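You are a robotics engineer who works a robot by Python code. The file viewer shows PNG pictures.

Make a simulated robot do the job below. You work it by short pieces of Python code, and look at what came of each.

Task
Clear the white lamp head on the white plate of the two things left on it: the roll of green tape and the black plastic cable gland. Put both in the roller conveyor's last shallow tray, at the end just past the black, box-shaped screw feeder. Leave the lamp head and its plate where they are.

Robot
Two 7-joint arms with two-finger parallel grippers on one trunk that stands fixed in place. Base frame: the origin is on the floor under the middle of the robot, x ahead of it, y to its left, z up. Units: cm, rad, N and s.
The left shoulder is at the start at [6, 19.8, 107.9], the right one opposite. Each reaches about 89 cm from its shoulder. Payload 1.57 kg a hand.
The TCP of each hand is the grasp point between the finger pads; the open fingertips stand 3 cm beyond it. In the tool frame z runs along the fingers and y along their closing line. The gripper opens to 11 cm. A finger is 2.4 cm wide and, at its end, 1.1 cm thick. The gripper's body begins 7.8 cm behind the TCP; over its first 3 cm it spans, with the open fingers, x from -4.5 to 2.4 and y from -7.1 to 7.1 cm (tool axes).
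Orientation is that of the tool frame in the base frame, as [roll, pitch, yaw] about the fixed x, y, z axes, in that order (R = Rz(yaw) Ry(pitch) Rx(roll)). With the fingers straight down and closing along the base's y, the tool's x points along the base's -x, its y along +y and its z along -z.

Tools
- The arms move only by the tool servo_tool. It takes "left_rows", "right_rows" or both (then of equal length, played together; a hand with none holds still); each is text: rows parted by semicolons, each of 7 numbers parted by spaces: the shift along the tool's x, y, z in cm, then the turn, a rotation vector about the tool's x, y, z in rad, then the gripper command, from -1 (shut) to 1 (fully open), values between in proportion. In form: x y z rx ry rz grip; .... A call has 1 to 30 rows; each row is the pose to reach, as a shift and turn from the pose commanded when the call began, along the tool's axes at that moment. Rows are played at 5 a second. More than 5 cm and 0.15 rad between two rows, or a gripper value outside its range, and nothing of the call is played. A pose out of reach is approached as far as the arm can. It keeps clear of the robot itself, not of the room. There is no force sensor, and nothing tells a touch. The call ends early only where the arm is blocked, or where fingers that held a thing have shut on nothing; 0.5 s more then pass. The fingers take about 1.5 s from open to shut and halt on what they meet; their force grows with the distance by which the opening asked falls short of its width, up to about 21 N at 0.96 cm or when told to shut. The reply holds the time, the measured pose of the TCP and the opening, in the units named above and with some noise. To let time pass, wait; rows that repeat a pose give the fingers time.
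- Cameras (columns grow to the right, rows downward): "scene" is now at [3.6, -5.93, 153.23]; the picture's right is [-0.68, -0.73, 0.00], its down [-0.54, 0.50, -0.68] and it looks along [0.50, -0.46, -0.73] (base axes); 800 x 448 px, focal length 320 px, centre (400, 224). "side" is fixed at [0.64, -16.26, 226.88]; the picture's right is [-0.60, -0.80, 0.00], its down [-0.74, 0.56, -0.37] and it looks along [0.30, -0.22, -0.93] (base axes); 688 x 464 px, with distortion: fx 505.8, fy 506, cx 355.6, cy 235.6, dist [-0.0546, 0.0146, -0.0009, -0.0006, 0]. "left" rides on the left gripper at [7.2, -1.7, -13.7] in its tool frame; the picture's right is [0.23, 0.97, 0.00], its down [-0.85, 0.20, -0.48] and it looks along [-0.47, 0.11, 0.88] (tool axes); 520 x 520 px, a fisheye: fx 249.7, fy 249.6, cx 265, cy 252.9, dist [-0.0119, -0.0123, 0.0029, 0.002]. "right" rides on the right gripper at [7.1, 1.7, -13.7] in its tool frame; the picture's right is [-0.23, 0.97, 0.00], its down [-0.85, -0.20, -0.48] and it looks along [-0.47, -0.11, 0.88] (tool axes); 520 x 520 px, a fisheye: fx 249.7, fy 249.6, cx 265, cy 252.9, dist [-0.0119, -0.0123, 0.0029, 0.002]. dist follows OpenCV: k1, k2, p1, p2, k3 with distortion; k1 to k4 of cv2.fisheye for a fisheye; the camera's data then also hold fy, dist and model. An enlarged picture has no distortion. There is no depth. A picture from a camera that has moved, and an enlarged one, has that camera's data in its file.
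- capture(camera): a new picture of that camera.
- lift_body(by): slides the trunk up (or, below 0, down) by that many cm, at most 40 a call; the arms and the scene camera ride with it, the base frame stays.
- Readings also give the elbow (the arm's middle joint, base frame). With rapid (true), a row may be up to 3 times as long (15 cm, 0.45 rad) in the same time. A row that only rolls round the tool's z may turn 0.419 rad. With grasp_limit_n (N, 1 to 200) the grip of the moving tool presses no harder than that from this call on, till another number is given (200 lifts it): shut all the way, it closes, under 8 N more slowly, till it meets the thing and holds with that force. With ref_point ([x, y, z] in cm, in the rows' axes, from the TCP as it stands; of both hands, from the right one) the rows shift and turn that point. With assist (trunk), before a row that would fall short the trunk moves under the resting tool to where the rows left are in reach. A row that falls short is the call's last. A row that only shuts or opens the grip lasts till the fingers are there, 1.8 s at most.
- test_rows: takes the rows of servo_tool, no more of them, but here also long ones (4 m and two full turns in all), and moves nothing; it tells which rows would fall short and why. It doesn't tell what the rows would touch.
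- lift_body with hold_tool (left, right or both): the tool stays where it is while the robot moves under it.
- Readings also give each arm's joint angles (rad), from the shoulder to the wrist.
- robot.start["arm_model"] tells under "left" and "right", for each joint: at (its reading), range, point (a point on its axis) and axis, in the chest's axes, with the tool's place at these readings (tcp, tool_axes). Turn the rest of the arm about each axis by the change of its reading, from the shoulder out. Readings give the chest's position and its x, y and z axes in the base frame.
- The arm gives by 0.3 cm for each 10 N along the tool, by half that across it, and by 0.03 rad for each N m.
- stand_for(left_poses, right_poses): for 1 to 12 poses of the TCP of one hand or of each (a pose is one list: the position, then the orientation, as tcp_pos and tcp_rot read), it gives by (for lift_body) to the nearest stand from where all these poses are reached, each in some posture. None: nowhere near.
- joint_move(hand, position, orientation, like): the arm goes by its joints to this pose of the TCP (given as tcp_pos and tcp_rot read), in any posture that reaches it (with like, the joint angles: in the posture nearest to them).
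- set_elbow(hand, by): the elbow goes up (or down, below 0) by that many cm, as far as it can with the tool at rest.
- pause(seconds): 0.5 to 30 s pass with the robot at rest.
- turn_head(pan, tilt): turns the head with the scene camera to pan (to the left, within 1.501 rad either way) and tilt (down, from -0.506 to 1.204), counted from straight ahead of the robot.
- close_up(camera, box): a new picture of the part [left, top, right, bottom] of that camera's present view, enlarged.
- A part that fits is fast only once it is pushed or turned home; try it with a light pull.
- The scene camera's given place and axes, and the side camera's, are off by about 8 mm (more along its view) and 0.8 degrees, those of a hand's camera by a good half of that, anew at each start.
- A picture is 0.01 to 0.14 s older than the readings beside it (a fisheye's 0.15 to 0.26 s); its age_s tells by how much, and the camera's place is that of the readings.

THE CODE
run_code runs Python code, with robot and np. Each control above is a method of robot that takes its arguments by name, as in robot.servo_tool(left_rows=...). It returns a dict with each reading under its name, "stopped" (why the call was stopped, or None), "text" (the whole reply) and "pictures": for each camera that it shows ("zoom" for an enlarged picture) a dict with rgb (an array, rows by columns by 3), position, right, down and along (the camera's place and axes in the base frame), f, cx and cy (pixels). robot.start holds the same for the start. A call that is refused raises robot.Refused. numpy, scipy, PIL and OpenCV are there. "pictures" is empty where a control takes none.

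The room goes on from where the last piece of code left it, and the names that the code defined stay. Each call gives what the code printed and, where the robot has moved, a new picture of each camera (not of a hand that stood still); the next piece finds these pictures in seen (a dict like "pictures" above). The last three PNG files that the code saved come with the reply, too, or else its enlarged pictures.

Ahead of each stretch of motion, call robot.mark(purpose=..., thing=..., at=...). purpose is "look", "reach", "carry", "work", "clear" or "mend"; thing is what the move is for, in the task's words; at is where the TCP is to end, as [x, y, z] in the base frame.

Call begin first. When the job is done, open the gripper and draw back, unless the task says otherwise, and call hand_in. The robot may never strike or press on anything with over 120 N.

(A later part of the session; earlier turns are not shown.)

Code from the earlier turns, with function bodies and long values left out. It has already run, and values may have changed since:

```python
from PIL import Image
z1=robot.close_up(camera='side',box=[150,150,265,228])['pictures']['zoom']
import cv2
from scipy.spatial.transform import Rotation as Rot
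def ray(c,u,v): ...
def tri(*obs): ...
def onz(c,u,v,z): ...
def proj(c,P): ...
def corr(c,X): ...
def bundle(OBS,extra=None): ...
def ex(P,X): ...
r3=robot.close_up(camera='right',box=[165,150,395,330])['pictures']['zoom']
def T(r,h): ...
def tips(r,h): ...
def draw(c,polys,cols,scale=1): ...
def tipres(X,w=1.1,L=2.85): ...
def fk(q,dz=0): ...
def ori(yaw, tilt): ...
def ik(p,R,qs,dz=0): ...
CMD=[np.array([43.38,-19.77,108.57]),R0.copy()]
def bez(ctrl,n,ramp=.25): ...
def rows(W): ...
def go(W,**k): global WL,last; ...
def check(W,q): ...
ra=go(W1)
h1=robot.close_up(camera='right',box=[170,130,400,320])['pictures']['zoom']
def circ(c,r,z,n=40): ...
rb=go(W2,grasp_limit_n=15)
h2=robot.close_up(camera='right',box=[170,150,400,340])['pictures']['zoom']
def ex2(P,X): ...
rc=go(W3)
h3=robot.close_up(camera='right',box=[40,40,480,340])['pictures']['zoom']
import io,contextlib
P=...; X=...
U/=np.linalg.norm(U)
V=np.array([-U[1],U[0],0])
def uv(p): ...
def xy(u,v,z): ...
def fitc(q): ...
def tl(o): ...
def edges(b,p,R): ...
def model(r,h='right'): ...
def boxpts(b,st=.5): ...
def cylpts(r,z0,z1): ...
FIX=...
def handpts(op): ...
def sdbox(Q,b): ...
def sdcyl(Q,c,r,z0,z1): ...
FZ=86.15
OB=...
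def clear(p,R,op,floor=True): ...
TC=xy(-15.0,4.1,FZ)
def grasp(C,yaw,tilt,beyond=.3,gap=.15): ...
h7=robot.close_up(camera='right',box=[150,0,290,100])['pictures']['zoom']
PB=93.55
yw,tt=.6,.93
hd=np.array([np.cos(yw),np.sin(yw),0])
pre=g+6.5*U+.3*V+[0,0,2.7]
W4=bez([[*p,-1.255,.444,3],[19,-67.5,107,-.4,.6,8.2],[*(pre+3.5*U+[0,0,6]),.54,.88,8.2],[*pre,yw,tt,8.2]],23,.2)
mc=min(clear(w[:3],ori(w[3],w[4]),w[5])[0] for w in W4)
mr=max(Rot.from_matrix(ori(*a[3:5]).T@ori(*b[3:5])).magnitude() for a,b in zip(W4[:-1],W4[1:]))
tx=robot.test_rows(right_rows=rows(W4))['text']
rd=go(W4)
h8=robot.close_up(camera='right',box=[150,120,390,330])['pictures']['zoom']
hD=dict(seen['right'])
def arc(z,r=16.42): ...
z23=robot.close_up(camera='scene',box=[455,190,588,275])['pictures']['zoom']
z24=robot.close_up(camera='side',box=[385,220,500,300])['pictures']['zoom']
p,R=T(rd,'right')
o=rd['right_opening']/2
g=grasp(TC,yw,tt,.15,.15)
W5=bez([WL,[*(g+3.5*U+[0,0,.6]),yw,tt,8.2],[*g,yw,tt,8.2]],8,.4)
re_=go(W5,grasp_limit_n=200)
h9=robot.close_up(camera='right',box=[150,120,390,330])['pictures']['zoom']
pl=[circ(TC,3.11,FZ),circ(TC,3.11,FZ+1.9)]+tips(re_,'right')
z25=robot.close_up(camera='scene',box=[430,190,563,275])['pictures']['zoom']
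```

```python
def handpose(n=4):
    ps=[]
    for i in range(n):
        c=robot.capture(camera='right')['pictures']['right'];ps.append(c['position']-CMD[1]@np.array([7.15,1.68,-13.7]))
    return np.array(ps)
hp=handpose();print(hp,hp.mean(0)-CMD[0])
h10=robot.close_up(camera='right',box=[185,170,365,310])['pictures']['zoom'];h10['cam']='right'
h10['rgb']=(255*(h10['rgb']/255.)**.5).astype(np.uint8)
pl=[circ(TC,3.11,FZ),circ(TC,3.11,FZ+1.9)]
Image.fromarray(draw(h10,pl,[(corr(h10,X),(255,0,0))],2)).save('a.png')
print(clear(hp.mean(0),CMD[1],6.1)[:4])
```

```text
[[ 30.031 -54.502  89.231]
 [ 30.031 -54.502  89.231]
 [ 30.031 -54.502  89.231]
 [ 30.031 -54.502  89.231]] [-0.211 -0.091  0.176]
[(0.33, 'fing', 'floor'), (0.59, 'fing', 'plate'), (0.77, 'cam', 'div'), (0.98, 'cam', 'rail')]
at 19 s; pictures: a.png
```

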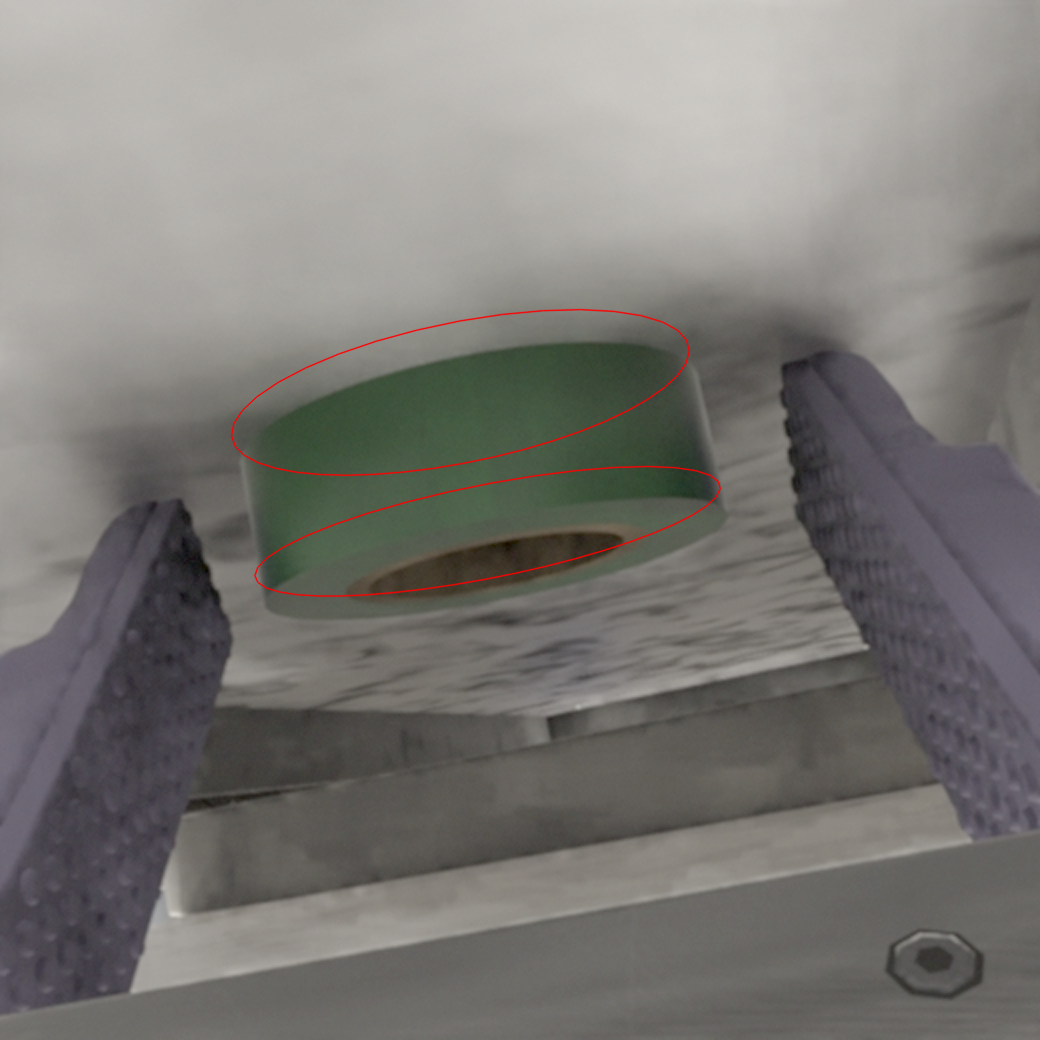

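```python
g2=g+[0,0,.2]+.1*hd
robot.mark(purpose='mend',thing='roll of green tape',at=g2.round(1).tolist())
rf=go(np.array([[*g2,yw,tt,8.2],[*g2,yw,tt,0]]),grasp_limit_n=200)
h11=robot.close_up(camera='right',box=[185,170,365,310])['pictures']['zoom'];h11['cam']='right'
h11['rgb']=(255*(h11['rgb']/255.)**.5).astype(np.uint8)
Image.fromarray(draw(h11,pl,[(corr(h11,X),(255,0,0))],2)).save('a.png')
qf=np.array(rf['right_joint angles'])
for u_,v_ in ((10,13),(10,15),(13,13),(13,15),(16,15)):
    for yaw in (.1,0,-.1,-.2,-.3):
        p=grasp(xy(u_,v_,FZ),yaw,tt,0,.3);R=ori(yaw,tt);q,e=ik(p,R,qf)
        print(u_,v_,yaw,p,clear(p,R,8.2,False)[:2],round(e,2),q.round(2))
```

```text
t: 20.8
left_tcp_pos: [54.96, 19.63, 108.6]
left_tcp_rot: [3.14, -0.002, -3.141]
left_opening: 11.04
left_joint angles: [-0.604, 0.485, -0.618, 1.344, -0.077, 1.407, 0.052]
left_elbow: [21.21, 21.21, 134.68]
right_tcp_pos: [30.32, -54.5, 89.19]
right_tcp_rot: [-3.14, 0.93, -2.547]
right_opening: 6.06
right_joint angles: [1.59, 0.386, 0.239, 1.778, 0.74, 1.201, -2.452]
right_elbow: [6.37, -42.94, 128.17]
right joints allow a turn about the tool's z of: [5.585, -0.524]
trunk travel left (down, up): [-52.7, 6.3]
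chest position: [0.1, -0.25, 107.82]
chest axes: [[1.0, 0.0, -0.0011], [0.0, 1.0, 0.0011], [0.0011, -0.0011, 1.0]]
head pan, tilt: [-0.747, 0.822]
err [-0.004 -0.145 -0.065] [-0.001 -0.001 -0.007]
10 13 0.1 [ 18.414 -77.667  89.205] [(2.36, 'cam', 'rail'), (2.8, 'fing', 'div')] 0.0 [ 1.77  0.8   0.16  0.96  0.84  1.39 -2.09]
10 13 0 [ 18.406 -77.499  89.205] [(1.53, 'cam', 'rail'), (2.51, 'fing', 'div')] 0.0 [ 1.79  0.71  0.16  1.12  0.91  1.28 -2.11]
10 13 -0.1 [ 18.414 -77.33   89.205] [(0.86, 'cam', 'rail'), (2.27, 'fing', 'div')] 0.0 [ 1.8   0.64  0.16  1.26  0.98  1.18 -2.13]
10 13 -0.2 [ 18.44  -77.163  89.205] [(0.64, 'cam', 'rail'), (2.0, 'cam', 'cover')] 0.0 [ 1.81  0.58  0.16  1.38  1.06  1.08 -2.16]
10 13 -0.3 [ 18.481 -77.     89.205] [(0.33, 'cam', 'rail'), (1.45, 'cam', 'cover')] 0.0 [ 1.81  0.52  0.16  1.5   1.15  0.99 -2.18]
10 15 0.1 [ 19.827 -79.083  89.205] [(1.46, 'fing', 'far'), (2.8, 'fing', 'div')] 0.0 [ 1.75  0.86  0.19  0.84  0.81  1.4  -2.03]
10 15 0 [ 19.818 -78.915  89.205] [(1.7, 'fing', 'far'), (2.51, 'fing', 'div')] 0.0 [ 1.76  0.76  0.17  1.02  0.89  1.29 -2.06]
10 15 -0.1 [ 19.827 -78.746  89.205] [(1.99, 'fing', 'far'), (2.25, 'cam', 'rail')] 0.0 [ 1.77  0.68  0.16  1.18  0.96  1.18 -2.08]
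10 15 -0.2 [ 19.852 -78.579  89.205] [(1.68, 'cam', 'rail'), (2.08, 'fing', 'div')] 0.0 [ 1.78  0.62  0.17  1.31  1.04  1.07 -2.1 ]
10 15 -0.3 [ 19.894 -78.416  89.205] [(1.27, 'cam', 'rail'), (1.93, 'fing', 'div')] 0.0 [ 1.78  0.56  0.17  1.43  1.13  0.97 -2.13]
13 13 0.1 [ 16.29  -79.786  89.205] [(2.36, 'cam', 'rail'), (3.46, 'fing', 'far')] 0.0 [ 1.98  1.    0.75  0.71  0.31  1.4  -1.88]
13 13 0 [ 16.282 -79.617  89.205] [(1.53, 'cam', 'rail'), (3.69, 'cam', 'floor')] 0.0 [ 1.81  0.81  0.16  0.93  0.87  1.36 -2.05]
13 13 -0.1 [ 16.29  -79.449  89.205] [(0.86, 'cam', 'rail'), (2.82, 'cam', 'cover')] 0.0 [ 1.82  0.73  0.16  1.1   0.94  1.25 -2.08]
13 13 -0.2 [ 16.315 -79.282  89.205] [(0.64, 'cam', 'rail'), (2.0, 'cam', 'cover')] 0.0 [ 1.83  0.65  0.15  1.24  1.02  1.14 -2.1 ]
13 13 -0.3 [ 16.357 -79.118  89.205] [(0.33, 'cam', 'rail'), (1.45, 'cam', 'cover')] 0.0 [ 1.84  0.59  0.15  1.37  1.1   1.05 -2.13]
13 15 0.1 [ 17.703 -81.202  89.205] [(1.46, 'fing', 'far'), (3.69, 'cam', 'floor')] 0.43 [ 1.99  1.11  1.05  0.61  0.    1.4  -1.76]
13 15 0 [ 17.694 -81.033  89.205] [(1.7, 'fing', 'far'), (2.97, 'cam', 'rail')] 0.0 [ 1.78  0.87  0.17  0.81  0.85  1.37 -1.99]
13 15 -0.1 [ 17.703 -80.865  89.205] [(1.99, 'fing', 'far'), (2.25, 'cam', 'rail')] 0.0 [ 1.79  0.77  0.16  1.01  0.92  1.25 -2.02]
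13 15 -0.2 [ 17.728 -80.698  89.205] [(1.68, 'cam', 'rail'), (2.33, 'fing', 'far')] 0.0 [ 1.8   0.69  0.16  1.16  1.    1.14 -2.05]
13 15 -0.3 [ 17.77  -80.535  89.205] [(1.27, 'cam', 'rail'), (2.7, 'fing', 'far')] 0.0 [ 1.81  0.62  0.16  1.3   1.08  1.03 -2.07]
16 15 0.1 [ 15.578 -83.32   89.205] [(1.46, 'fing', 'far'), (3.69, 'cam', 'floor')] 2.13 [ 1.99  1.13  1.05  0.57  0.    1.4  -1.77]
16 15 0 [ 15.57  -83.152  89.205] [(1.7, 'fing', 'far'), (2.97, 'cam', 'rail')] 0.25 [ 1.98  1.14  1.05  0.52  0.01  1.4  -1.72]
16 15 -0.1 [ 15.578 -82.983  89.205] [(1.99, 'fing', 'far'), (2.25, 'cam', 'rail')] 0.0 [ 1.81  0.89  0.17  0.78  0.88  1.34 -1.94]
16 15 -0.2 [ 15.604 -82.816  89.205] [(1.68, 'cam', 'rail'), (2.33, 'fing', 'far')] 0.0 [ 1.82  0.79  0.16  0.98  0.95  1.21 -1.98]
16 15 -0.3 [ 15.645 -82.653  89.205] [(1.27, 'cam', 'rail'), (2.7, 'fing', 'far')] 0.0 [ 1.83  0.7   0.16  1.14  1.03  1.09 -2.01]
at 21 s; pictures: scene, right, side, a.png
```

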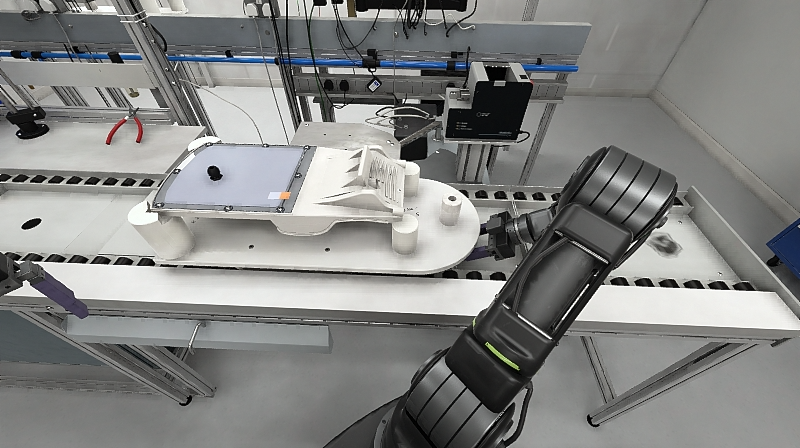

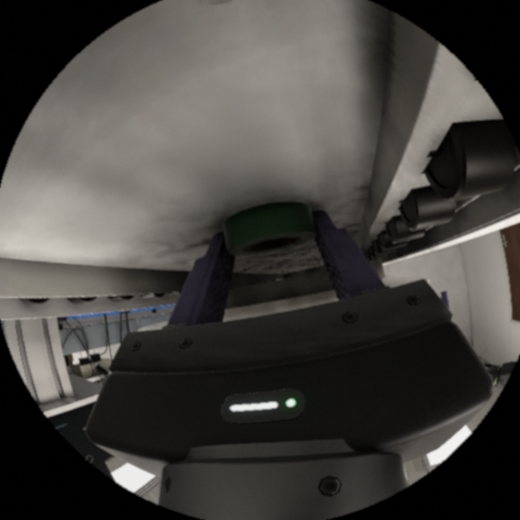

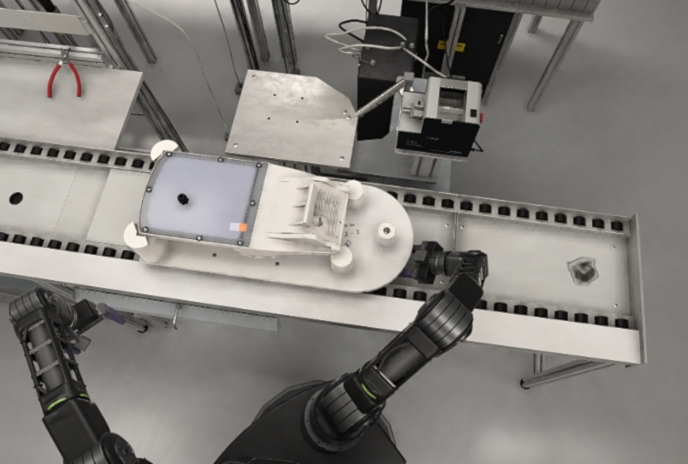

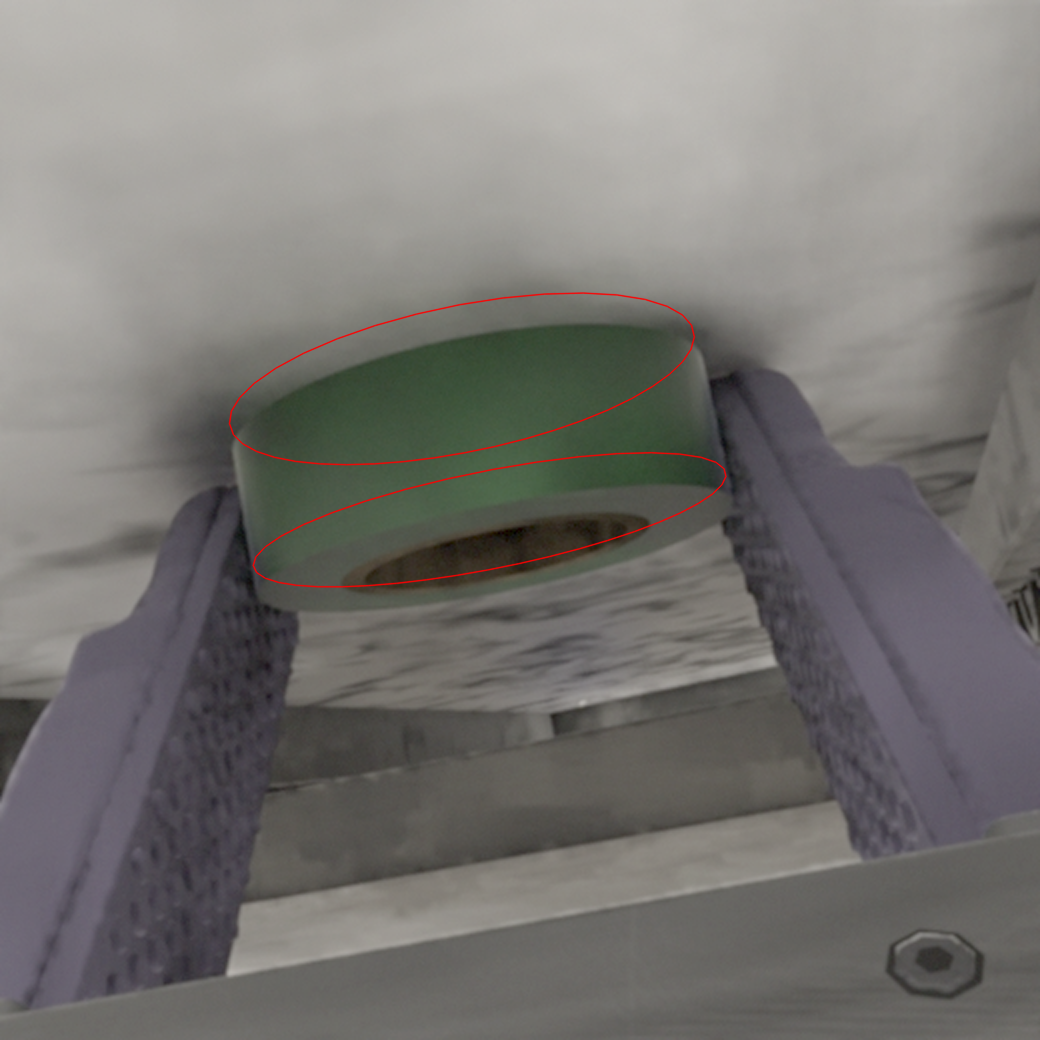

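```python
yp=-.05
pl_=grasp(xy(12,14,FZ),yp,tt,.2,0);pl_[2]=g2[2]+.05
Rg=ori(yw,tt)
FIX['tape']=np.array([Rg.T@(q-g2) for z in (FZ+.2,FZ+2.1) for q in circ(TC,3.15,z)])
W6=bez([[*g2,yw,tt,0],[*(g2+7*U+.3*V+[0,0,2.3]),yw,tt,0],[*(g2+8*U+2*V+[0,0,7]),.4,tt,0],[*(pl_-6*U-2*V+[0,0,6]),-.05,tt,0],[*(pl_+[0,0,7.5]),yp,tt,0],[*pl_,yp,tt,0]],20,.3)
check(W6,qf)
for w in W6: print([c for c in clear(w[:3],ori(w[3],w[4]),6.1) if c[2]!='floor'][:3])
```

```text
[ 30.14 -54.55  89.35   0.6    0.93   0.  ] 0.0 [ 1.59  0.4   0.24  1.76  0.73  1.21 -2.45]
[ 29.65 -55.11  89.63   0.6    0.93   0.  ] 0.0 [ 1.6   0.4   0.23  1.74  0.72  1.23 -2.44]
[ 28.91 -56.02  90.14   0.59   0.93   0.  ] 0.0 [ 1.61  0.4   0.22  1.71  0.72  1.26 -2.43]
[ 28.04 -57.22  90.87   0.57   0.93   0.  ] 0.0 [ 1.62  0.4   0.21  1.68  0.72  1.29 -2.42]
[ 27.16 -58.68  91.76   0.53   0.93   0.  ] 0.0 [ 1.64  0.4   0.2   1.65  0.74  1.32 -2.4 ]
[ 26.31 -60.33  92.64   0.48   0.93   0.  ] 0.0 [ 1.66  0.39  0.19  1.62  0.76  1.33 -2.37]
[ 25.5  -62.1   93.39   0.42   0.93   0.  ] 0.0 [ 1.68  0.39  0.18  1.58  0.78  1.34 -2.34]
[ 24.71 -63.93  94.     0.36   0.93   0.  ] 0.0 [ 1.7   0.4   0.17  1.55  0.81  1.34 -2.31]
[ 23.93 -65.8   94.47   0.29   0.93   0.  ] 0.0 [ 1.71  0.41  0.16  1.52  0.84  1.34 -2.27]
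[ 23.13 -67.7   94.81   0.23   0.93   0.  ] 0.0 [ 1.73  0.42  0.16  1.48  0.87  1.33 -2.24]
[ 22.33 -69.61  95.02   0.17   0.93   0.  ] 0.0 [ 1.74  0.44  0.15  1.43  0.89  1.32 -2.2 ]
[ 21.52 -71.53  95.1    0.11   0.93   0.  ] 0.0 [ 1.75  0.47  0.14  1.38  0.91  1.32 -2.17]
[ 20.69 -73.44  95.02   0.06   0.93   0.  ] 0.0 [ 1.76  0.5   0.13  1.33  0.92  1.31 -2.13]
[ 19.86 -75.32  94.73   0.02   0.93   0.  ] 0.0 [ 1.76  0.54  0.12  1.26  0.93  1.31 -2.1 ]
[ 19.05 -77.1   94.1   -0.02   0.93   0.  ] 0.0 [ 1.77  0.59  0.12  1.19  0.94  1.31 -2.07]
[ 18.4  -78.51  92.99  -0.04   0.93   0.  ] 0.0 [ 1.77  0.65  0.11  1.11  0.94  1.31 -2.05]
[ 18.04 -79.25  91.58  -0.05   0.93   0.  ] 0.0 [ 1.77  0.7   0.11  1.07  0.94  1.3  -2.05]
[ 17.92 -79.49  90.35  -0.05   0.93   0.  ] 0.0 [ 1.77  0.73  0.11  1.04  0.94  1.3  -2.06]
[ 17.9  -79.54  89.57  -0.05   0.93   0.  ] 0.0 [ 1.76  0.75  0.11  1.04  0.95  1.29 -2.07]
[ 17.9  -79.54  89.31  -0.05   0.93   0.  ] 0.0 [ 1.76  0.75  0.11  1.04  0.95  1.29 -2.07]
max step 2.083576641807094
every row is in reach
[(0.46, 'fing', 'plate'), (0.88, 'cam', 'div'), (1.14, 'cam', 'rail')]
[(0.72, 'fing', 'plate'), (1.16, 'cam', 'div'), (1.36, 'cam', 'rail')]
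[(0.99, 'fing', 'plate'), (1.77, 'cam', 'div'), (1.79, 'cam', 'rail')]
[(1.24, 'fing', 'plate'), (2.44, 'cam', 'rail'), (2.81, 'fing', 'rail')]
[(1.3, 'fing', 'plate'), (2.8, 'tape', 'plate'), (3.2, 'cam', 'rail')]
[(1.5, 'fing', 'plate'), (1.92, 'tape', 'plate'), (3.86, 'cam', 'rail')]
[(1.48, 'tape', 'plate'), (1.79, 'fing', 'plate'), (4.5, 'cam', 'rail')]
[(2.84, 'tape', 'plate'), (2.96, 'fing', 'plate'), (3.62, 'tape', 'div')]
[(2.7, 'tape', 'div'), (3.61, 'fing', 'div'), (4.5, 'fing', 'plate')]
[(2.8, 'tape', 'div'), (2.97, 'fing', 'div'), (5.82, 'cam', 'rail')]
[(3.01, 'tape', 'div'), (3.19, 'fing', 'div'), (6.05, 'cam', 'rail')]
[(3.09, 'tape', 'div'), (3.27, 'fing', 'div'), (6.18, 'cam', 'rail')]
[(3.01, 'tape', 'div'), (3.16, 'fing', 'div'), (6.19, 'cam', 'rail')]
[(3.18, 'tape', 'div'), (3.36, 'fing', 'div'), (5.73, 'fing', 'far')]
[(4.09, 'tape', 'div'), (4.16, 'fing', 'div'), (4.85, 'fing', 'far')]
[(3.95, 'fing', 'far'), (4.68, 'tape', 'far'), (4.8, 'cam', 'rail')]
[(3.51, 'fing', 'far'), (3.65, 'cam', 'rail'), (4.4, 'tape', 'far')]
[(2.78, 'cam', 'rail'), (3.42, 'fing', 'far'), (4.31, 'tape', 'far')]
[(2.24, 'cam', 'rail'), (3.4, 'fing', 'far'), (4.29, 'tape', 'far')]
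[(2.06, 'cam', 'rail'), (3.4, 'fing', 'far'), (4.29, 'tape', 'far')]
at 21 s; pictures: scene, side
```

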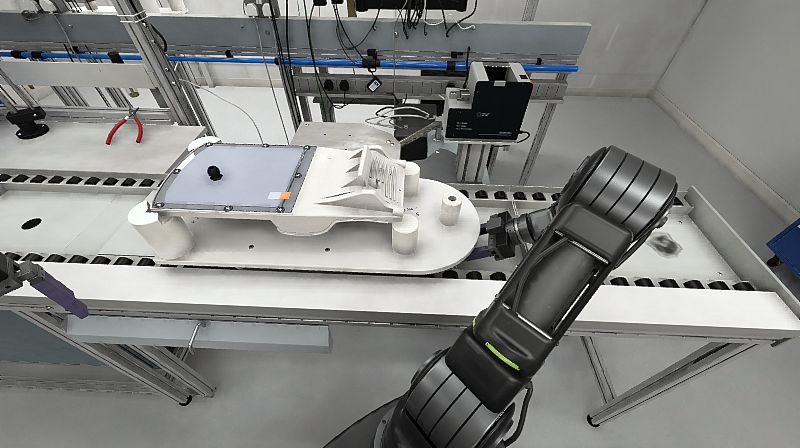

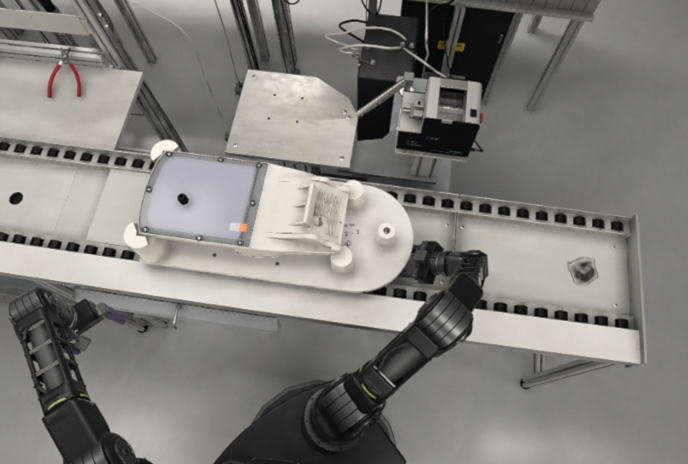

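```python
W6=bez([[*g2,yw,tt,0],[*(g2+8.5*U+.3*V+[0,0,2.0]),yw,tt,0],[*(g2+8*U+2*V+[0,0,7]),.38,tt,0],[*(pl_-6*U-2*V+[0,0,6]),-.05,tt,0],[*(pl_+[0,0,7.5]),yp,tt,0],[*pl_,yp,tt,0]],20,.3)
tx=robot.test_rows(right_rows=rows(W6))['text'];print(tx)
cl_=[[c for c in clear(w[:3],ori(w[3],w[4]),6.1) if c[2]!='floor'][0] for w in W6];print(cl_)
assert 'every row' in tx and min(cl_[3:])[0]>1.2
robot.mark(purpose='carry',thing='roll of green tape',at=pl_.round(1).tolist())
rg=go(W6)
h12=robot.close_up(camera='right',box=[185,170,365,310])['pictures']['zoom'];h12['cam']='right'
TP=xy(12,14,FZ);pl=[circ(TP,3.11,FZ),circ(TP,3.11,FZ+1.9)]
Image.fromarray(draw(h12,pl,[(corr(h12,X),(255,0,0))],2)).save('a.png')
z26=robot.close_up(camera='side',box=[440,190,560,290])['pictures']['zoom'];z26['cam']='side'
Image.fromarray(draw(z26,pl,[(corr(z26,X),(255,0,0))],1.5)).save('b.png')
```

```text
every row is in reach
[(0.49, 'fing', 'plate'), (0.8, 'fing', 'plate'), (1.18, 'fing', 'plate'), (1.57, 'fing', 'plate'), (1.71, 'fing', 'plate'), (1.91, 'fing', 'plate'), (1.77, 'tape', 'plate'), (2.97, 'tape', 'plate'), (2.55, 'tape', 'div'), (2.72, 'tape', 'div'), (2.96, 'tape', 'div'), (3.07, 'tape', 'div'), (3.0, 'tape', 'div'), (3.19, 'tape', 'div'), (4.09, 'tape', 'div'), (3.95, 'fing', 'far'), (3.51, 'fing', 'far'), (2.78, 'cam', 'rail'), (2.24, 'cam', 'rail'), (2.06, 'cam', 'rail')]
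t: 25.5
left_tcp_pos: [54.92, 19.64, 108.62]
left_tcp_rot: [3.14, 0.0, -3.141]
left_opening: 11.04
left_joint angles: [-0.602, 0.485, -0.62, 1.344, -0.077, 1.407, 0.051]
left_elbow: [21.21, 21.21, 134.68]
right_tcp_pos: [17.77, -79.68, 89.48]
right_tcp_rot: [-3.14, 0.933, 3.089]
right_opening: 6.06
right_joint angles: [1.758, 0.742, 0.091, 1.049, 0.965, 1.295, -2.077]
right_elbow: [2.0, -48.64, 119.08]
right joints allow a turn about the tool's z of: [5.061, -1.047]
trunk travel left (down, up): [-52.7, 6.3]
chest position: [0.1, -0.16, 107.82]
chest axes: [[1.0, 0.0, -0.0008], [0.0, 1.0, 0.0015], [0.0008, -0.0015, 1.0]]
head pan, tilt: [-0.747, 0.822]
err [-0.128 -0.135  0.175] [-0.001 -0.003 -0.004]
at 26 s; pictures: scene, right, side, a.png, b.png
```

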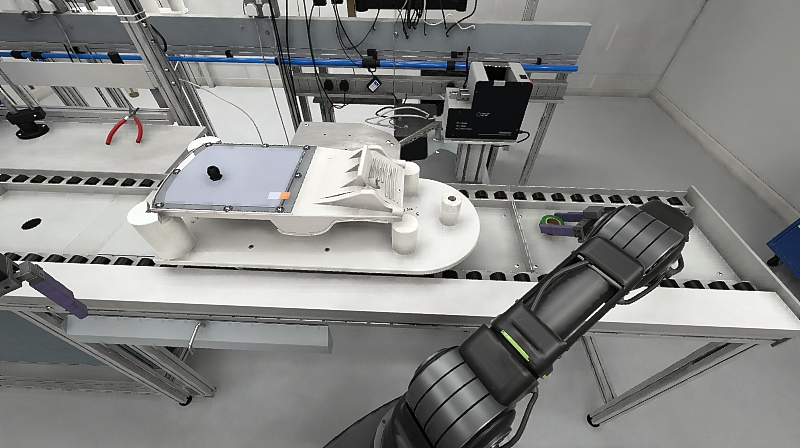

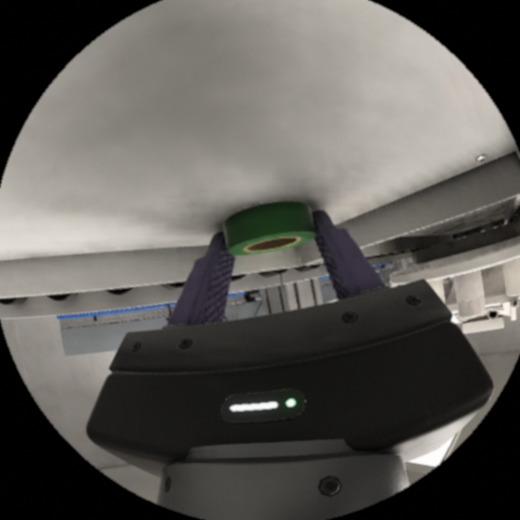

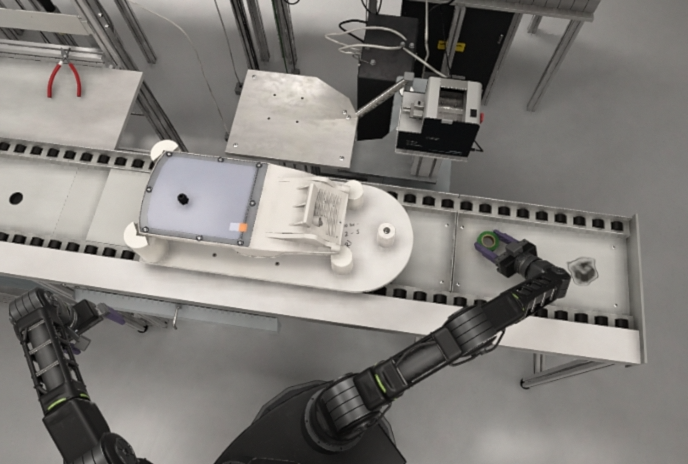

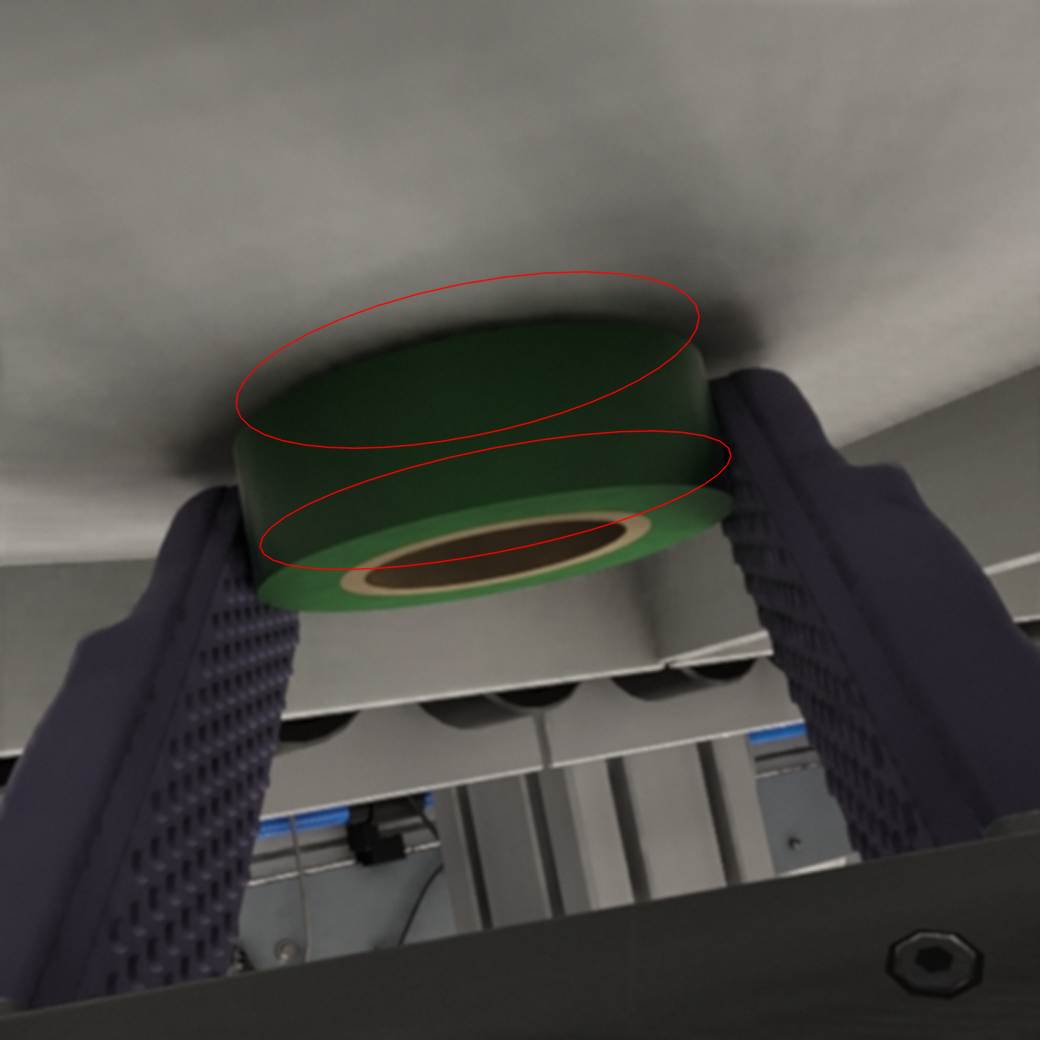

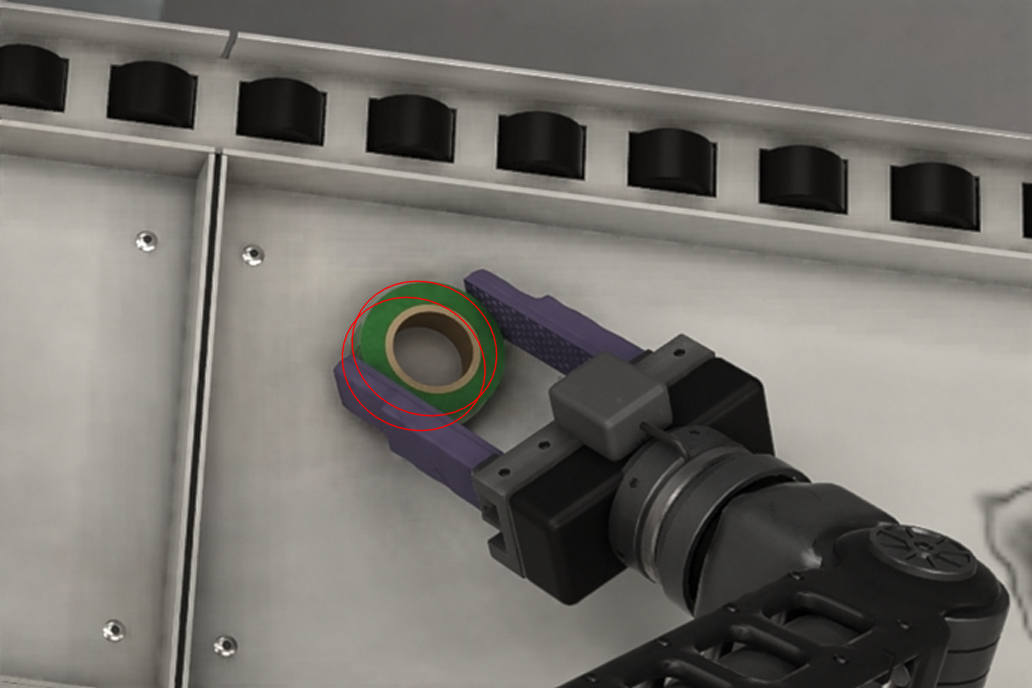

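```python
GC=P['gland top'].copy();GZ=106.8
def poly(c,r,z,n,a0): return [np.array([c[0]+r*np.cos(a),c[1]+r*np.sin(a),z]) for a in np.radians(a0)+np.arange(n)*2*np.pi/n]
z27=robot.close_up(camera='scene',box=[150,135,283,210])['pictures']['zoom'];z27['cam']='scene'
def crop(c,Pw,half,S=520,gam=.45):
    cc=corr(c,X);u,v=proj(cc,Pw);r=half*cc['f']/((Pw-cc['position'])@cc['along']);k=S/(2*r)
    M=np.array([[k,0,-(u-r)*k],[0,k,-(v-r)*k]])
    d=dict(cc);d['rgb']=(255*(cv2.warpAffine(np.ascontiguousarray(c['rgb']),M,(S,S),flags=cv2.INTER_CUBIC)/255.)**gam).astype(np.uint8)
    d['f']=cc['f']*k;d['cx']=(cc['cx']-(u-r))*k;d['cy']=(cc['cy']-(v-r))*k
    return d
cr=[crop(c,GC-[0,0,1.5],2.8) for c in (z27,z1,h2)]
pl=[poly(GC,1.3,GZ,6,13),poly(GC,1.3,GZ+.4,6,13),circ(GC,1.2,108.1),circ(GC,1.2,109.1),circ(GC,.8,109.78)]
Image.fromarray(np.vstack([np.hstack([c['rgb'] for c in cr]),np.hstack([draw(c,pl,[(c,(255,0,0))]) for c in cr])])).save('a.png')
```

```text
at 26 s; pictures: a.png
```

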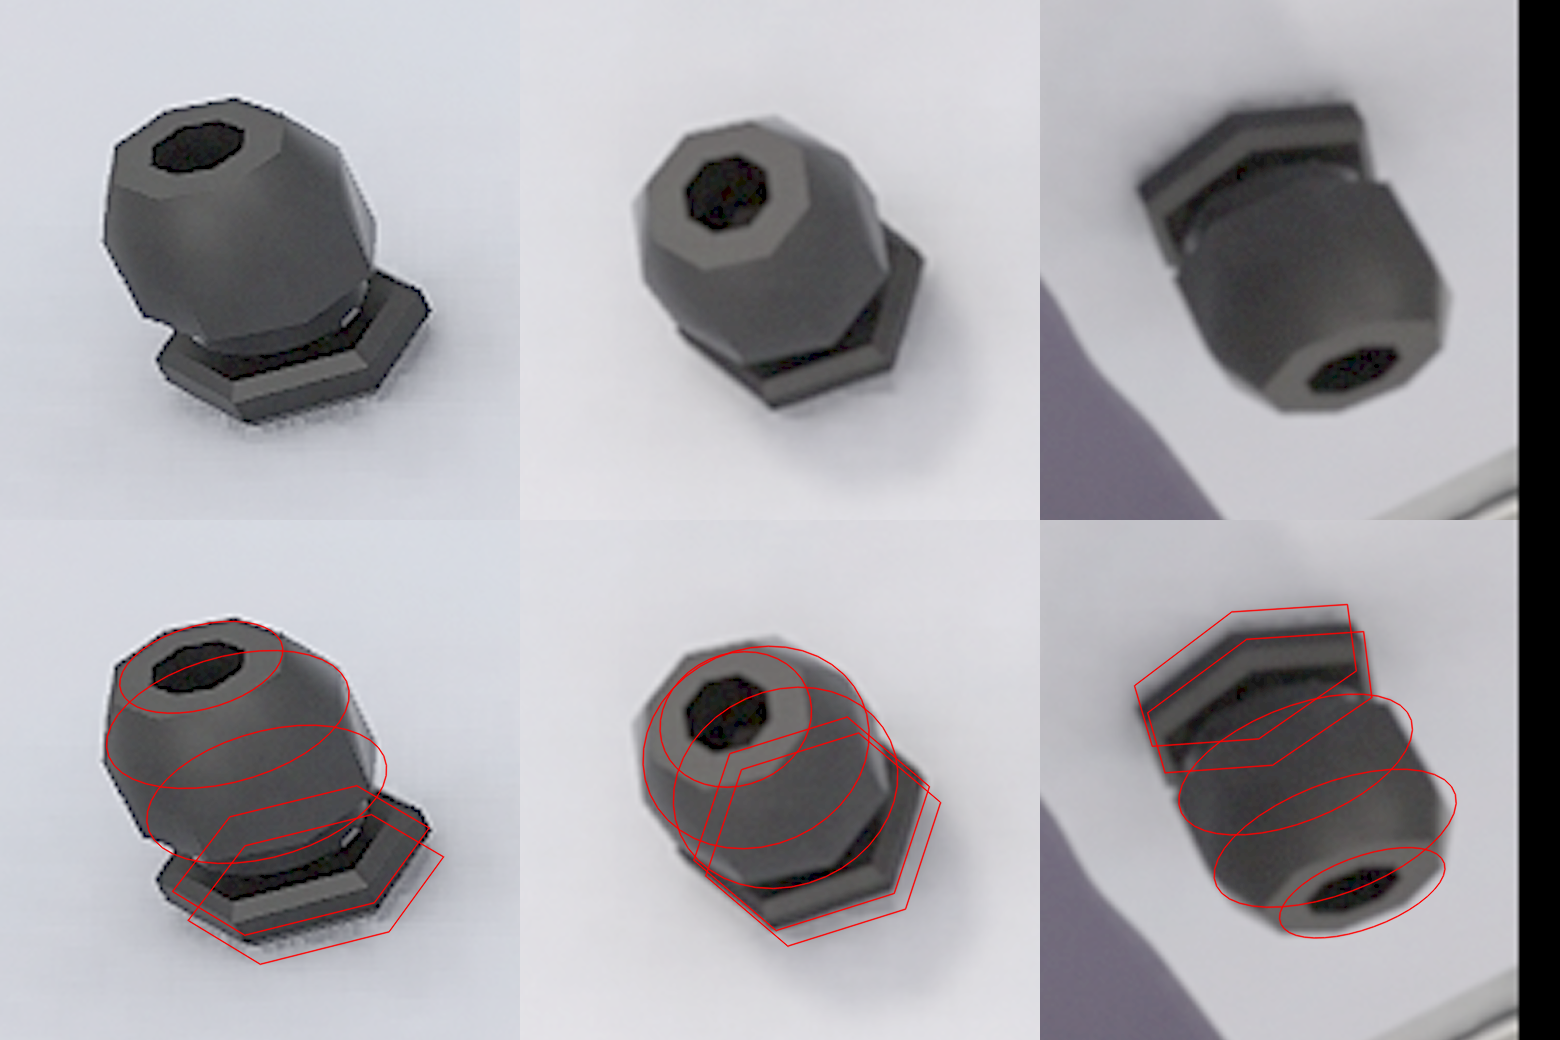

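```python
pl2=pl_-[0,0,.25]
robot.mark(purpose='carry',thing='roll of green tape',at=pl2.round(1).tolist())
with contextlib.redirect_stdout(io.StringIO()): go(np.array([[*pl2,yp,tt,0]]))
robot.mark(purpose='clear',thing='roll of green tape',at=pl2.round(1).tolist())
rh=go(np.array([[*pl2,yp,tt,8.4]]))
FIX.pop('tape')
OB['lamp']=lambda Q:np.minimum(sdbox(Q,[(-43,-29),(-3,18),(95,111)]),sdbox(Q,[(-82,-43),(-6,21),(95,107.1)]))
OB['tape']=lambda Q:sdcyl(Q,[12.3,14],3.15,FZ,88.3)
GZ=107.05;yg,tg=.26,.6
hg=np.array([np.cos(yg),np.sin(yg),0])
gg=np.array([GC[0],GC[1]+.05,110.4])-1.0*hg
preg=gg-5.5*ori(yg,tg)[:,2]
W7=bez([[*pl2,yp,tt,8.4],[*(pl2+[0,0,13]),-.1,.93,8.4],[22,-72,111,-.55,.7,8],[40,-50,125,-.3,.6,5.5],[60,-20,121,.26,.6,5.5],[*preg,yg,tg,5.5]],30,.2)
check(W7,rh['right_joint angles'])
print([[c for c in clear(w[:3],ori(w[3],w[4]),w[5]) if c[2]!='floor'][0] for w in W7])
print(ik(gg,ori(yg,tg),np.array(rb['right_joint angles'])))
```

```text
t: 26.9
left_tcp_pos: [54.91, 19.66, 108.61]
left_tcp_rot: [3.14, 0.0, -3.141]
left_opening: 11.04
left_joint angles: [-0.602, 0.485, -0.62, 1.344, -0.077, 1.407, 0.051]
left_elbow: [21.18, 21.23, 134.68]
right_tcp_pos: [17.81, -79.6, 89.25]
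right_tcp_rot: [3.14, 0.931, 3.091]
right_opening: 8.36
right_joint angles: [1.758, 0.742, 0.091, 1.054, 0.965, 1.292, -2.082]
right_elbow: [2.08, -48.32, 118.92]
right joints allow a turn about the tool's z of: [5.061, -1.047]
trunk travel left (down, up): [-52.7, 6.3]
chest position: [0.1, -0.15, 107.82]
chest axes: [[1.0, 0.0, -0.0007], [0.0, 1.0, 0.0014], [0.0007, -0.0014, 1.0]]
head pan, tilt: [-0.747, 0.822]
err [-0.088 -0.055  0.195] [ 0.001 -0.001  0.001]
[ 17.9  -79.54  89.57  -0.05   0.93   8.4 ] 0.0 [ 1.75  0.75  0.09  1.04  0.96  1.3  -2.07]
[ 17.94 -79.47  91.01  -0.06   0.93   8.4 ] 0.0 [ 1.75  0.71  0.09  1.07  0.96  1.3  -2.05]
[ 18.11 -79.18  93.28  -0.08   0.92   8.38] 0.0 [ 1.75  0.64  0.09  1.12  0.97  1.29 -2.03]
[ 18.57 -78.45  96.12  -0.12   0.9    8.33] 0.0 [ 1.75  0.53  0.08  1.21  0.97  1.26 -1.99]
[ 19.45 -77.12  99.18  -0.16   0.88   8.23] 0.0 [ 1.73  0.4   0.08  1.33  0.97  1.21 -1.94]
[ 20.73 -75.26 102.11  -0.2    0.85   8.09] 0.0 [ 1.71  0.27  0.08  1.45  0.95  1.16 -1.88]
[ 22.27 -73.05 104.7   -0.23   0.82   7.92] 0.0 [ 1.68  0.14  0.09  1.55  0.92  1.11 -1.8 ]
[ 24.   -70.63 106.96  -0.25   0.8    7.74] 0.0 [ 1.65  0.03  0.11  1.64  0.88  1.07 -1.72]
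[ 25.86 -68.07 108.96  -0.26   0.77   7.56] 0.0 [ 1.63 -0.07  0.14  1.71  0.84  1.04 -1.63]
[ 27.8  -65.4  110.71  -0.27   0.75   7.37] 0.0 [ 1.61 -0.16  0.19  1.76  0.8   1.01 -1.54]
[ 29.82 -62.66 112.26  -0.26   0.73   7.19] 0.0 [ 1.6  -0.25  0.24  1.81  0.76  1.   -1.45]
[ 31.88 -59.86 113.63  -0.25   0.71   7.02] 0.0 [ 1.59 -0.32  0.3   1.84  0.73  1.   -1.36]
[ 34.   -57.01 114.84  -0.24   0.7    6.85] 0.0 [ 1.58 -0.38  0.36  1.86  0.7   1.   -1.28]
[ 36.14 -54.14 115.89  -0.22   0.68   6.68] 0.0 [ 1.57 -0.44  0.42  1.88  0.68  1.   -1.2 ]
[ 38.32 -51.24 116.8   -0.19   0.67   6.53] 0.0 [ 1.56 -0.48  0.49  1.88  0.67  1.01 -1.13]
[ 40.52 -48.31 117.57  -0.16   0.66   6.38] 0.0 [ 1.55 -0.52  0.56  1.88  0.66  1.02 -1.06]
[ 42.75 -45.38 118.21  -0.13   0.65   6.24] 0.0 [ 1.55 -0.55  0.64  1.87  0.65  1.02 -0.99]
[ 45.   -42.43 118.71  -0.1    0.64   6.12] 0.0 [ 1.56 -0.56  0.72  1.85  0.64  1.03 -0.93]
[ 47.28 -39.49 119.08  -0.06   0.63   6.  ] 0.0 [ 1.57 -0.57  0.82  1.82  0.63  1.03 -0.88]
[ 49.57 -36.55 119.33  -0.02   0.62   5.89] 0.0 [ 1.59 -0.58  0.92  1.79  0.63  1.03 -0.82]
[ 51.89 -33.61 119.43   0.02   0.62   5.8 ] 0.0 [ 1.63 -0.58  1.03  1.75  0.63  1.02 -0.78]
[ 54.24 -30.7  119.39   0.06   0.61   5.72] 0.0 [ 1.69 -0.59  1.15  1.7   0.63  1.02 -0.74]
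[ 56.62 -27.82 119.19   0.1    0.61   5.65] 0.0 [ 1.77 -0.6   1.27  1.64  0.65  1.03 -0.72]
[ 59.04 -24.99 118.82   0.14   0.6    5.59] 0.0 [ 1.86 -0.63  1.39  1.57  0.68  1.03 -0.7 ]
[ 61.47 -22.27 118.25   0.18   0.6    5.55] 0.0 [ 1.95 -0.67  1.51  1.5   0.72  1.04 -0.69]
[ 63.81 -19.86 117.51   0.22   0.6    5.52] 0.0 [ 2.04 -0.72  1.6   1.42  0.75  1.05 -0.68]
[ 65.87 -17.95 116.66   0.24   0.6    5.51] 0.0 [ 2.11 -0.76  1.67  1.35  0.79  1.05 -0.67]
[ 67.52 -16.67 115.82   0.26   0.6    5.5 ] 0.0 [ 2.17 -0.8   1.72  1.29  0.82  1.06 -0.66]
[ 68.58 -16.01 115.17   0.26   0.6    5.5 ] 0.0 [ 2.21 -0.83  1.75  1.25  0.83  1.06 -0.66]
[ 68.94 -15.83 114.94   0.26   0.6    5.5 ] 0.0 [ 2.22 -0.84  1.76  1.24  0.84  1.06 -0.65]
max step 3.740386166155755
every row is in reach
[(0.83, 'fing', 'tape'), (0.79, 'fing', 'tape'), (2.27, 'fing', 'tape'), (4.85, 'fing', 'far'), (7.19, 'fing', 'far'), (9.88, 'fing', 'far'), (12.41, 'fing', 'far'), (11.83, 'fing', 'plate'), (10.71, 'fing', 'peg'), (8.77, 'fing', 'peg'), (7.87, 'fing', 'peg'), (8.38, 'fing', 'peg'), (9.57, 'fing', 'peg'), (6.75, 'fing', 'lamp'), (4.36, 'fing', 'lamp'), (3.46, 'fing', 'lamp'), (4.09, 'fing', 'lamp'), (4.59, 'fing', 'lamp'), (4.95, 'fing', 'lamp'), (5.19, 'fing', 'lamp'), (5.29, 'fing', 'lamp'), (5.67, 'fing', 'lamp'), (7.86, 'fing', 'lamp'), (8.57, 'fing', 'lamp'), (8.0, 'fing', 'lamp'), (7.26, 'fing', 'lamp'), (6.4, 'fing', 'lamp'), (5.56, 'fing', 'lamp'), (4.92, 'fing', 'lamp'), (4.69, 'fing', 'lamp')]
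(array([ 0.213,  0.646,  0.632,  1.195, -0.795,  0.954,  0.182]), np.float64(4.209186494741596e-05))
at 27 s; pictures: scene, right, side
```

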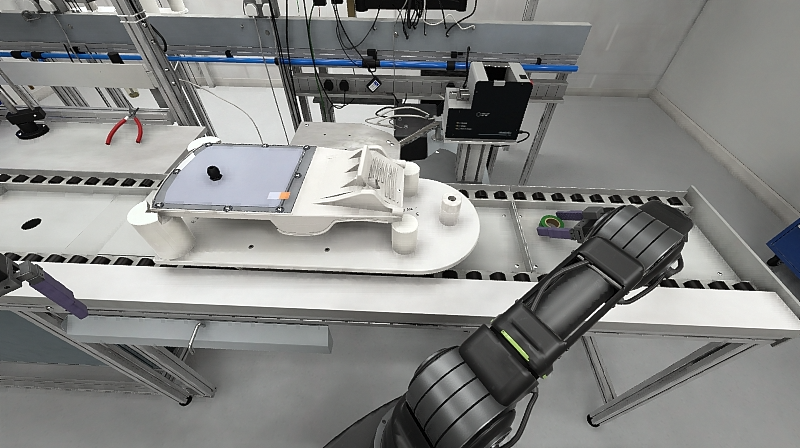

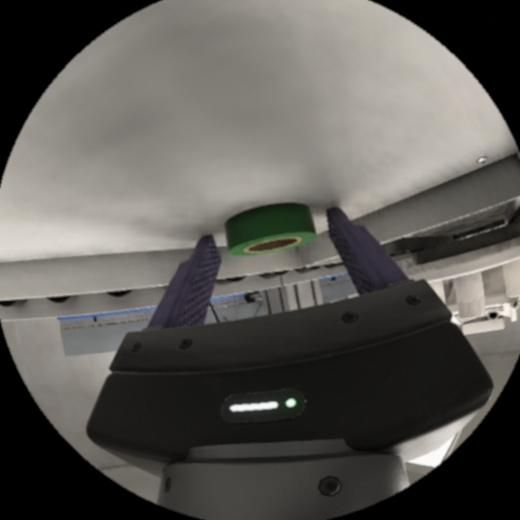

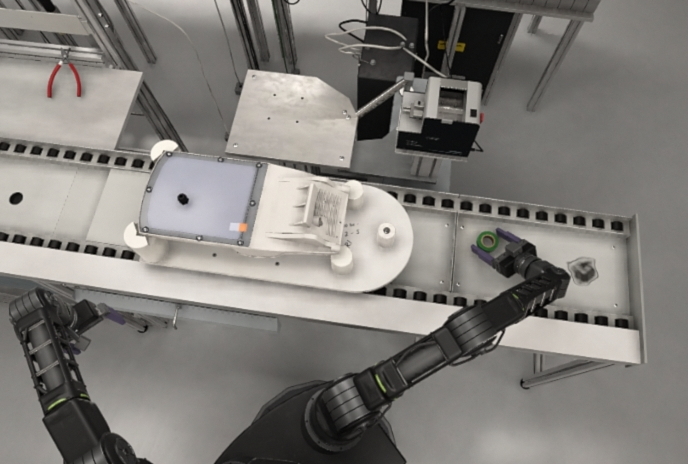

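```python
W7=bez([[*pl2,yp,tt,8.4],[*(pl2+[0,0,13]),-.08,.93,8.4],[22,-72,113,-.3,.7,8],[40,-50,126,-.2,.6,5.5],[60,-20,121,.26,.6,5.5],[*preg,yg,tg,5.5]],30,.2)
yq=-1.35;hq=np.array([np.cos(yq),np.sin(yq),0])
pg=xy(24,8,86.35+(gg[2]-GZ))-1.0*hq;print(pg)
def carry(g0): return bez([[*g0,yg,tg,0],[*(g0+[-1,-.3,13]),yg,tg,0],[54,-31,119,-.2,tg,0],[32,-54,123,-.85,tg,0],[*(pg+[1,1.5,21]),yq,tg,0],[*(pg+[0,0,1.5]),yq,tg,0]],30,.2)
W8=carry(gg)
print(robot.test_rows(right_rows=rows(W7))['text'])
print(robot.test_rows(right_rows=rows(np.vstack([W7[3::2],[*gg,yg,tg,5.5],W8[1::2]])))['text'])
q=np.array(rh['right_joint angles'])
for i,w in enumerate(np.vstack([W7,[*gg,yg,tg,5.5],W8])):
    q,e=ik(w[:3],ori(w[3],w[4]),q)
    if i%3==0: print(w.round(1),round(e,2),q.round(2),fk(q)[2][3].round(),[c for c in clear(w[:3],ori(w[3],w[4]),max(w[5],2.2)) if c[2]!='floor'][0])
```

```text
[  6.431 -82.869  89.7  ]
every row is in reach
right hand would fall short: row 15, 16 (row 15: joint 1 at its end (1 is at the shoulder); short by 1.8 cm and 0.0 rad; another posture of the arm reaches the last pose; with assist the robot looks for a place from which the rows are in reach)
[ 17.9 -79.5  89.6  -0.1   0.9   8.4] 0.0 [ 1.75  0.75  0.09  1.04  0.96  1.3  -2.07] [  2. -48. 119.] (0.82, 'fing', 'tape')
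[ 18.5 -78.5  96.2  -0.1   0.9   8.3] 0.0 [ 1.75  0.56  0.08  1.17  0.95  1.29 -1.99] [  3. -46. 124.] (4.79, 'fing', 'far')
[ 22.1 -73.3 105.1  -0.1   0.8   7.9] 0.0 [ 1.68  0.2   0.08  1.45  0.89  1.21 -1.83] [  5. -39. 132.] (12.57, 'fing', 'far')
[ 27.5 -65.7 111.4  -0.2   0.8   7.4] 0.0 [ 1.6  -0.1   0.16  1.66  0.78  1.13 -1.6 ] [  7. -31. 137.] (9.64, 'fing', 'peg')
[ 33.8 -57.3 115.7  -0.1   0.7   6.9] 0.0 [ 1.55 -0.33  0.32  1.78  0.69  1.09 -1.36] [  7. -24. 139.] (10.24, 'fing', 'lamp')
[ 40.3 -48.5 118.3  -0.1   0.7   6.4] 0.0 [ 1.52 -0.47  0.53  1.82  0.64  1.08 -1.13] [  7. -19. 139.] (4.25, 'fing', 'lamp')
[ 47.2 -39.6 119.7   0.    0.6   6. ] 0.0 [ 1.54 -0.53  0.79  1.79  0.61  1.06 -0.92] [  8. -17. 139.] (5.57, 'fing', 'lamp')
[ 54.2 -30.8 119.8   0.1   0.6   5.7] 0.0 [ 1.68 -0.54  1.15  1.68  0.6   1.03 -0.76] [ 11. -16. 138.] (6.05, 'fing', 'lamp')
[ 61.4 -22.3 118.4   0.2   0.6   5.5] 0.0 [ 1.96 -0.64  1.53  1.49  0.69  1.04 -0.69] [ 16. -14. 136.] (8.15, 'fing', 'lamp')
[ 67.5 -16.7 115.8   0.3   0.6   5.5] 0.0 [ 2.18 -0.79  1.74  1.29  0.8   1.05 -0.66] [ 22. -12. 133.] (5.57, 'fing', 'lamp')
[ 71.9 -15.  110.4   0.3   0.6   5.5] 1.03 [ 2.24 -1.09  1.57  1.27  1.2   1.09 -0.78] [ 26.  -7. 128.] (0.15, 'fing', 'lamp')
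[ 70.5 -16.2 114.7   0.2   0.6   0. ] 0.43 [ 2.24 -1.    1.57  1.2   1.08  1.15 -0.69] [ 25.  -8. 130.] (4.49, 'fing', 'lamp')
[ 62.8 -23.4 118.8   0.    0.6   0. ] 0.0 [ 2.04 -0.92  1.32  1.44  0.98  1.17 -0.65] [ 20.  -8. 133.] (8.56, 'fing', 'lamp')
[ 53.7 -32.3 119.6  -0.2   0.6   0. ] 0.0 [ 1.88 -0.92  1.03  1.71  0.92  1.16 -0.67] [ 16.  -7. 134.] (5.55, 'fing', 'lamp')
[ 44.8 -41.3 119.   -0.4   0.6   0. ] 0.0 [ 1.87 -0.92  0.81  1.88  0.87  1.14 -0.71] [ 15.  -7. 134.] (4.82, 'fing', 'lamp')
[ 36.1 -50.5 117.4  -0.7   0.6   0. ] 0.0 [ 1.95 -0.85  0.65  1.97  0.82  1.08 -0.77] [ 16. -10. 135.] (7.09, 'fing', 'lamp')
[ 27.6 -59.5 114.7  -0.9   0.6   0. ] 0.0 [ 2.1  -0.69  0.6   1.97  0.8   0.96 -0.83] [ 17. -15. 137.] (10.85, 'fing', 'peg')
[ 19.4 -68.3 110.6  -1.1   0.6   0. ] 0.0 [ 2.24 -0.44  0.64  1.89  0.72  0.79 -0.8 ] [ 14. -23. 138.] (17.5, 'fing', 'plate')
[ 12.  -76.5 104.4  -1.2   0.6   0. ] 0.0 [ 2.24 -0.08  0.67  1.75  0.41  0.56 -0.59] [  8. -32. 136.] (13.21, 'fing', 'tape')
[  7.2 -81.9  95.7  -1.3   0.6   0. ] 0.0 [ 2.1   0.24  0.57  1.62  0.09  0.38 -0.36] [  3. -39. 132.] (8.02, 'fing', 'tape')
[  6.4 -82.9  91.2  -1.4   0.6   0. ] 0.0 [ 2.05  0.35  0.52  1.6   0.03  0.3  -0.34] [  2. -41. 130.] (6.43, 'cam', 'cover')
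at 27 s; pictures: scene, side
```

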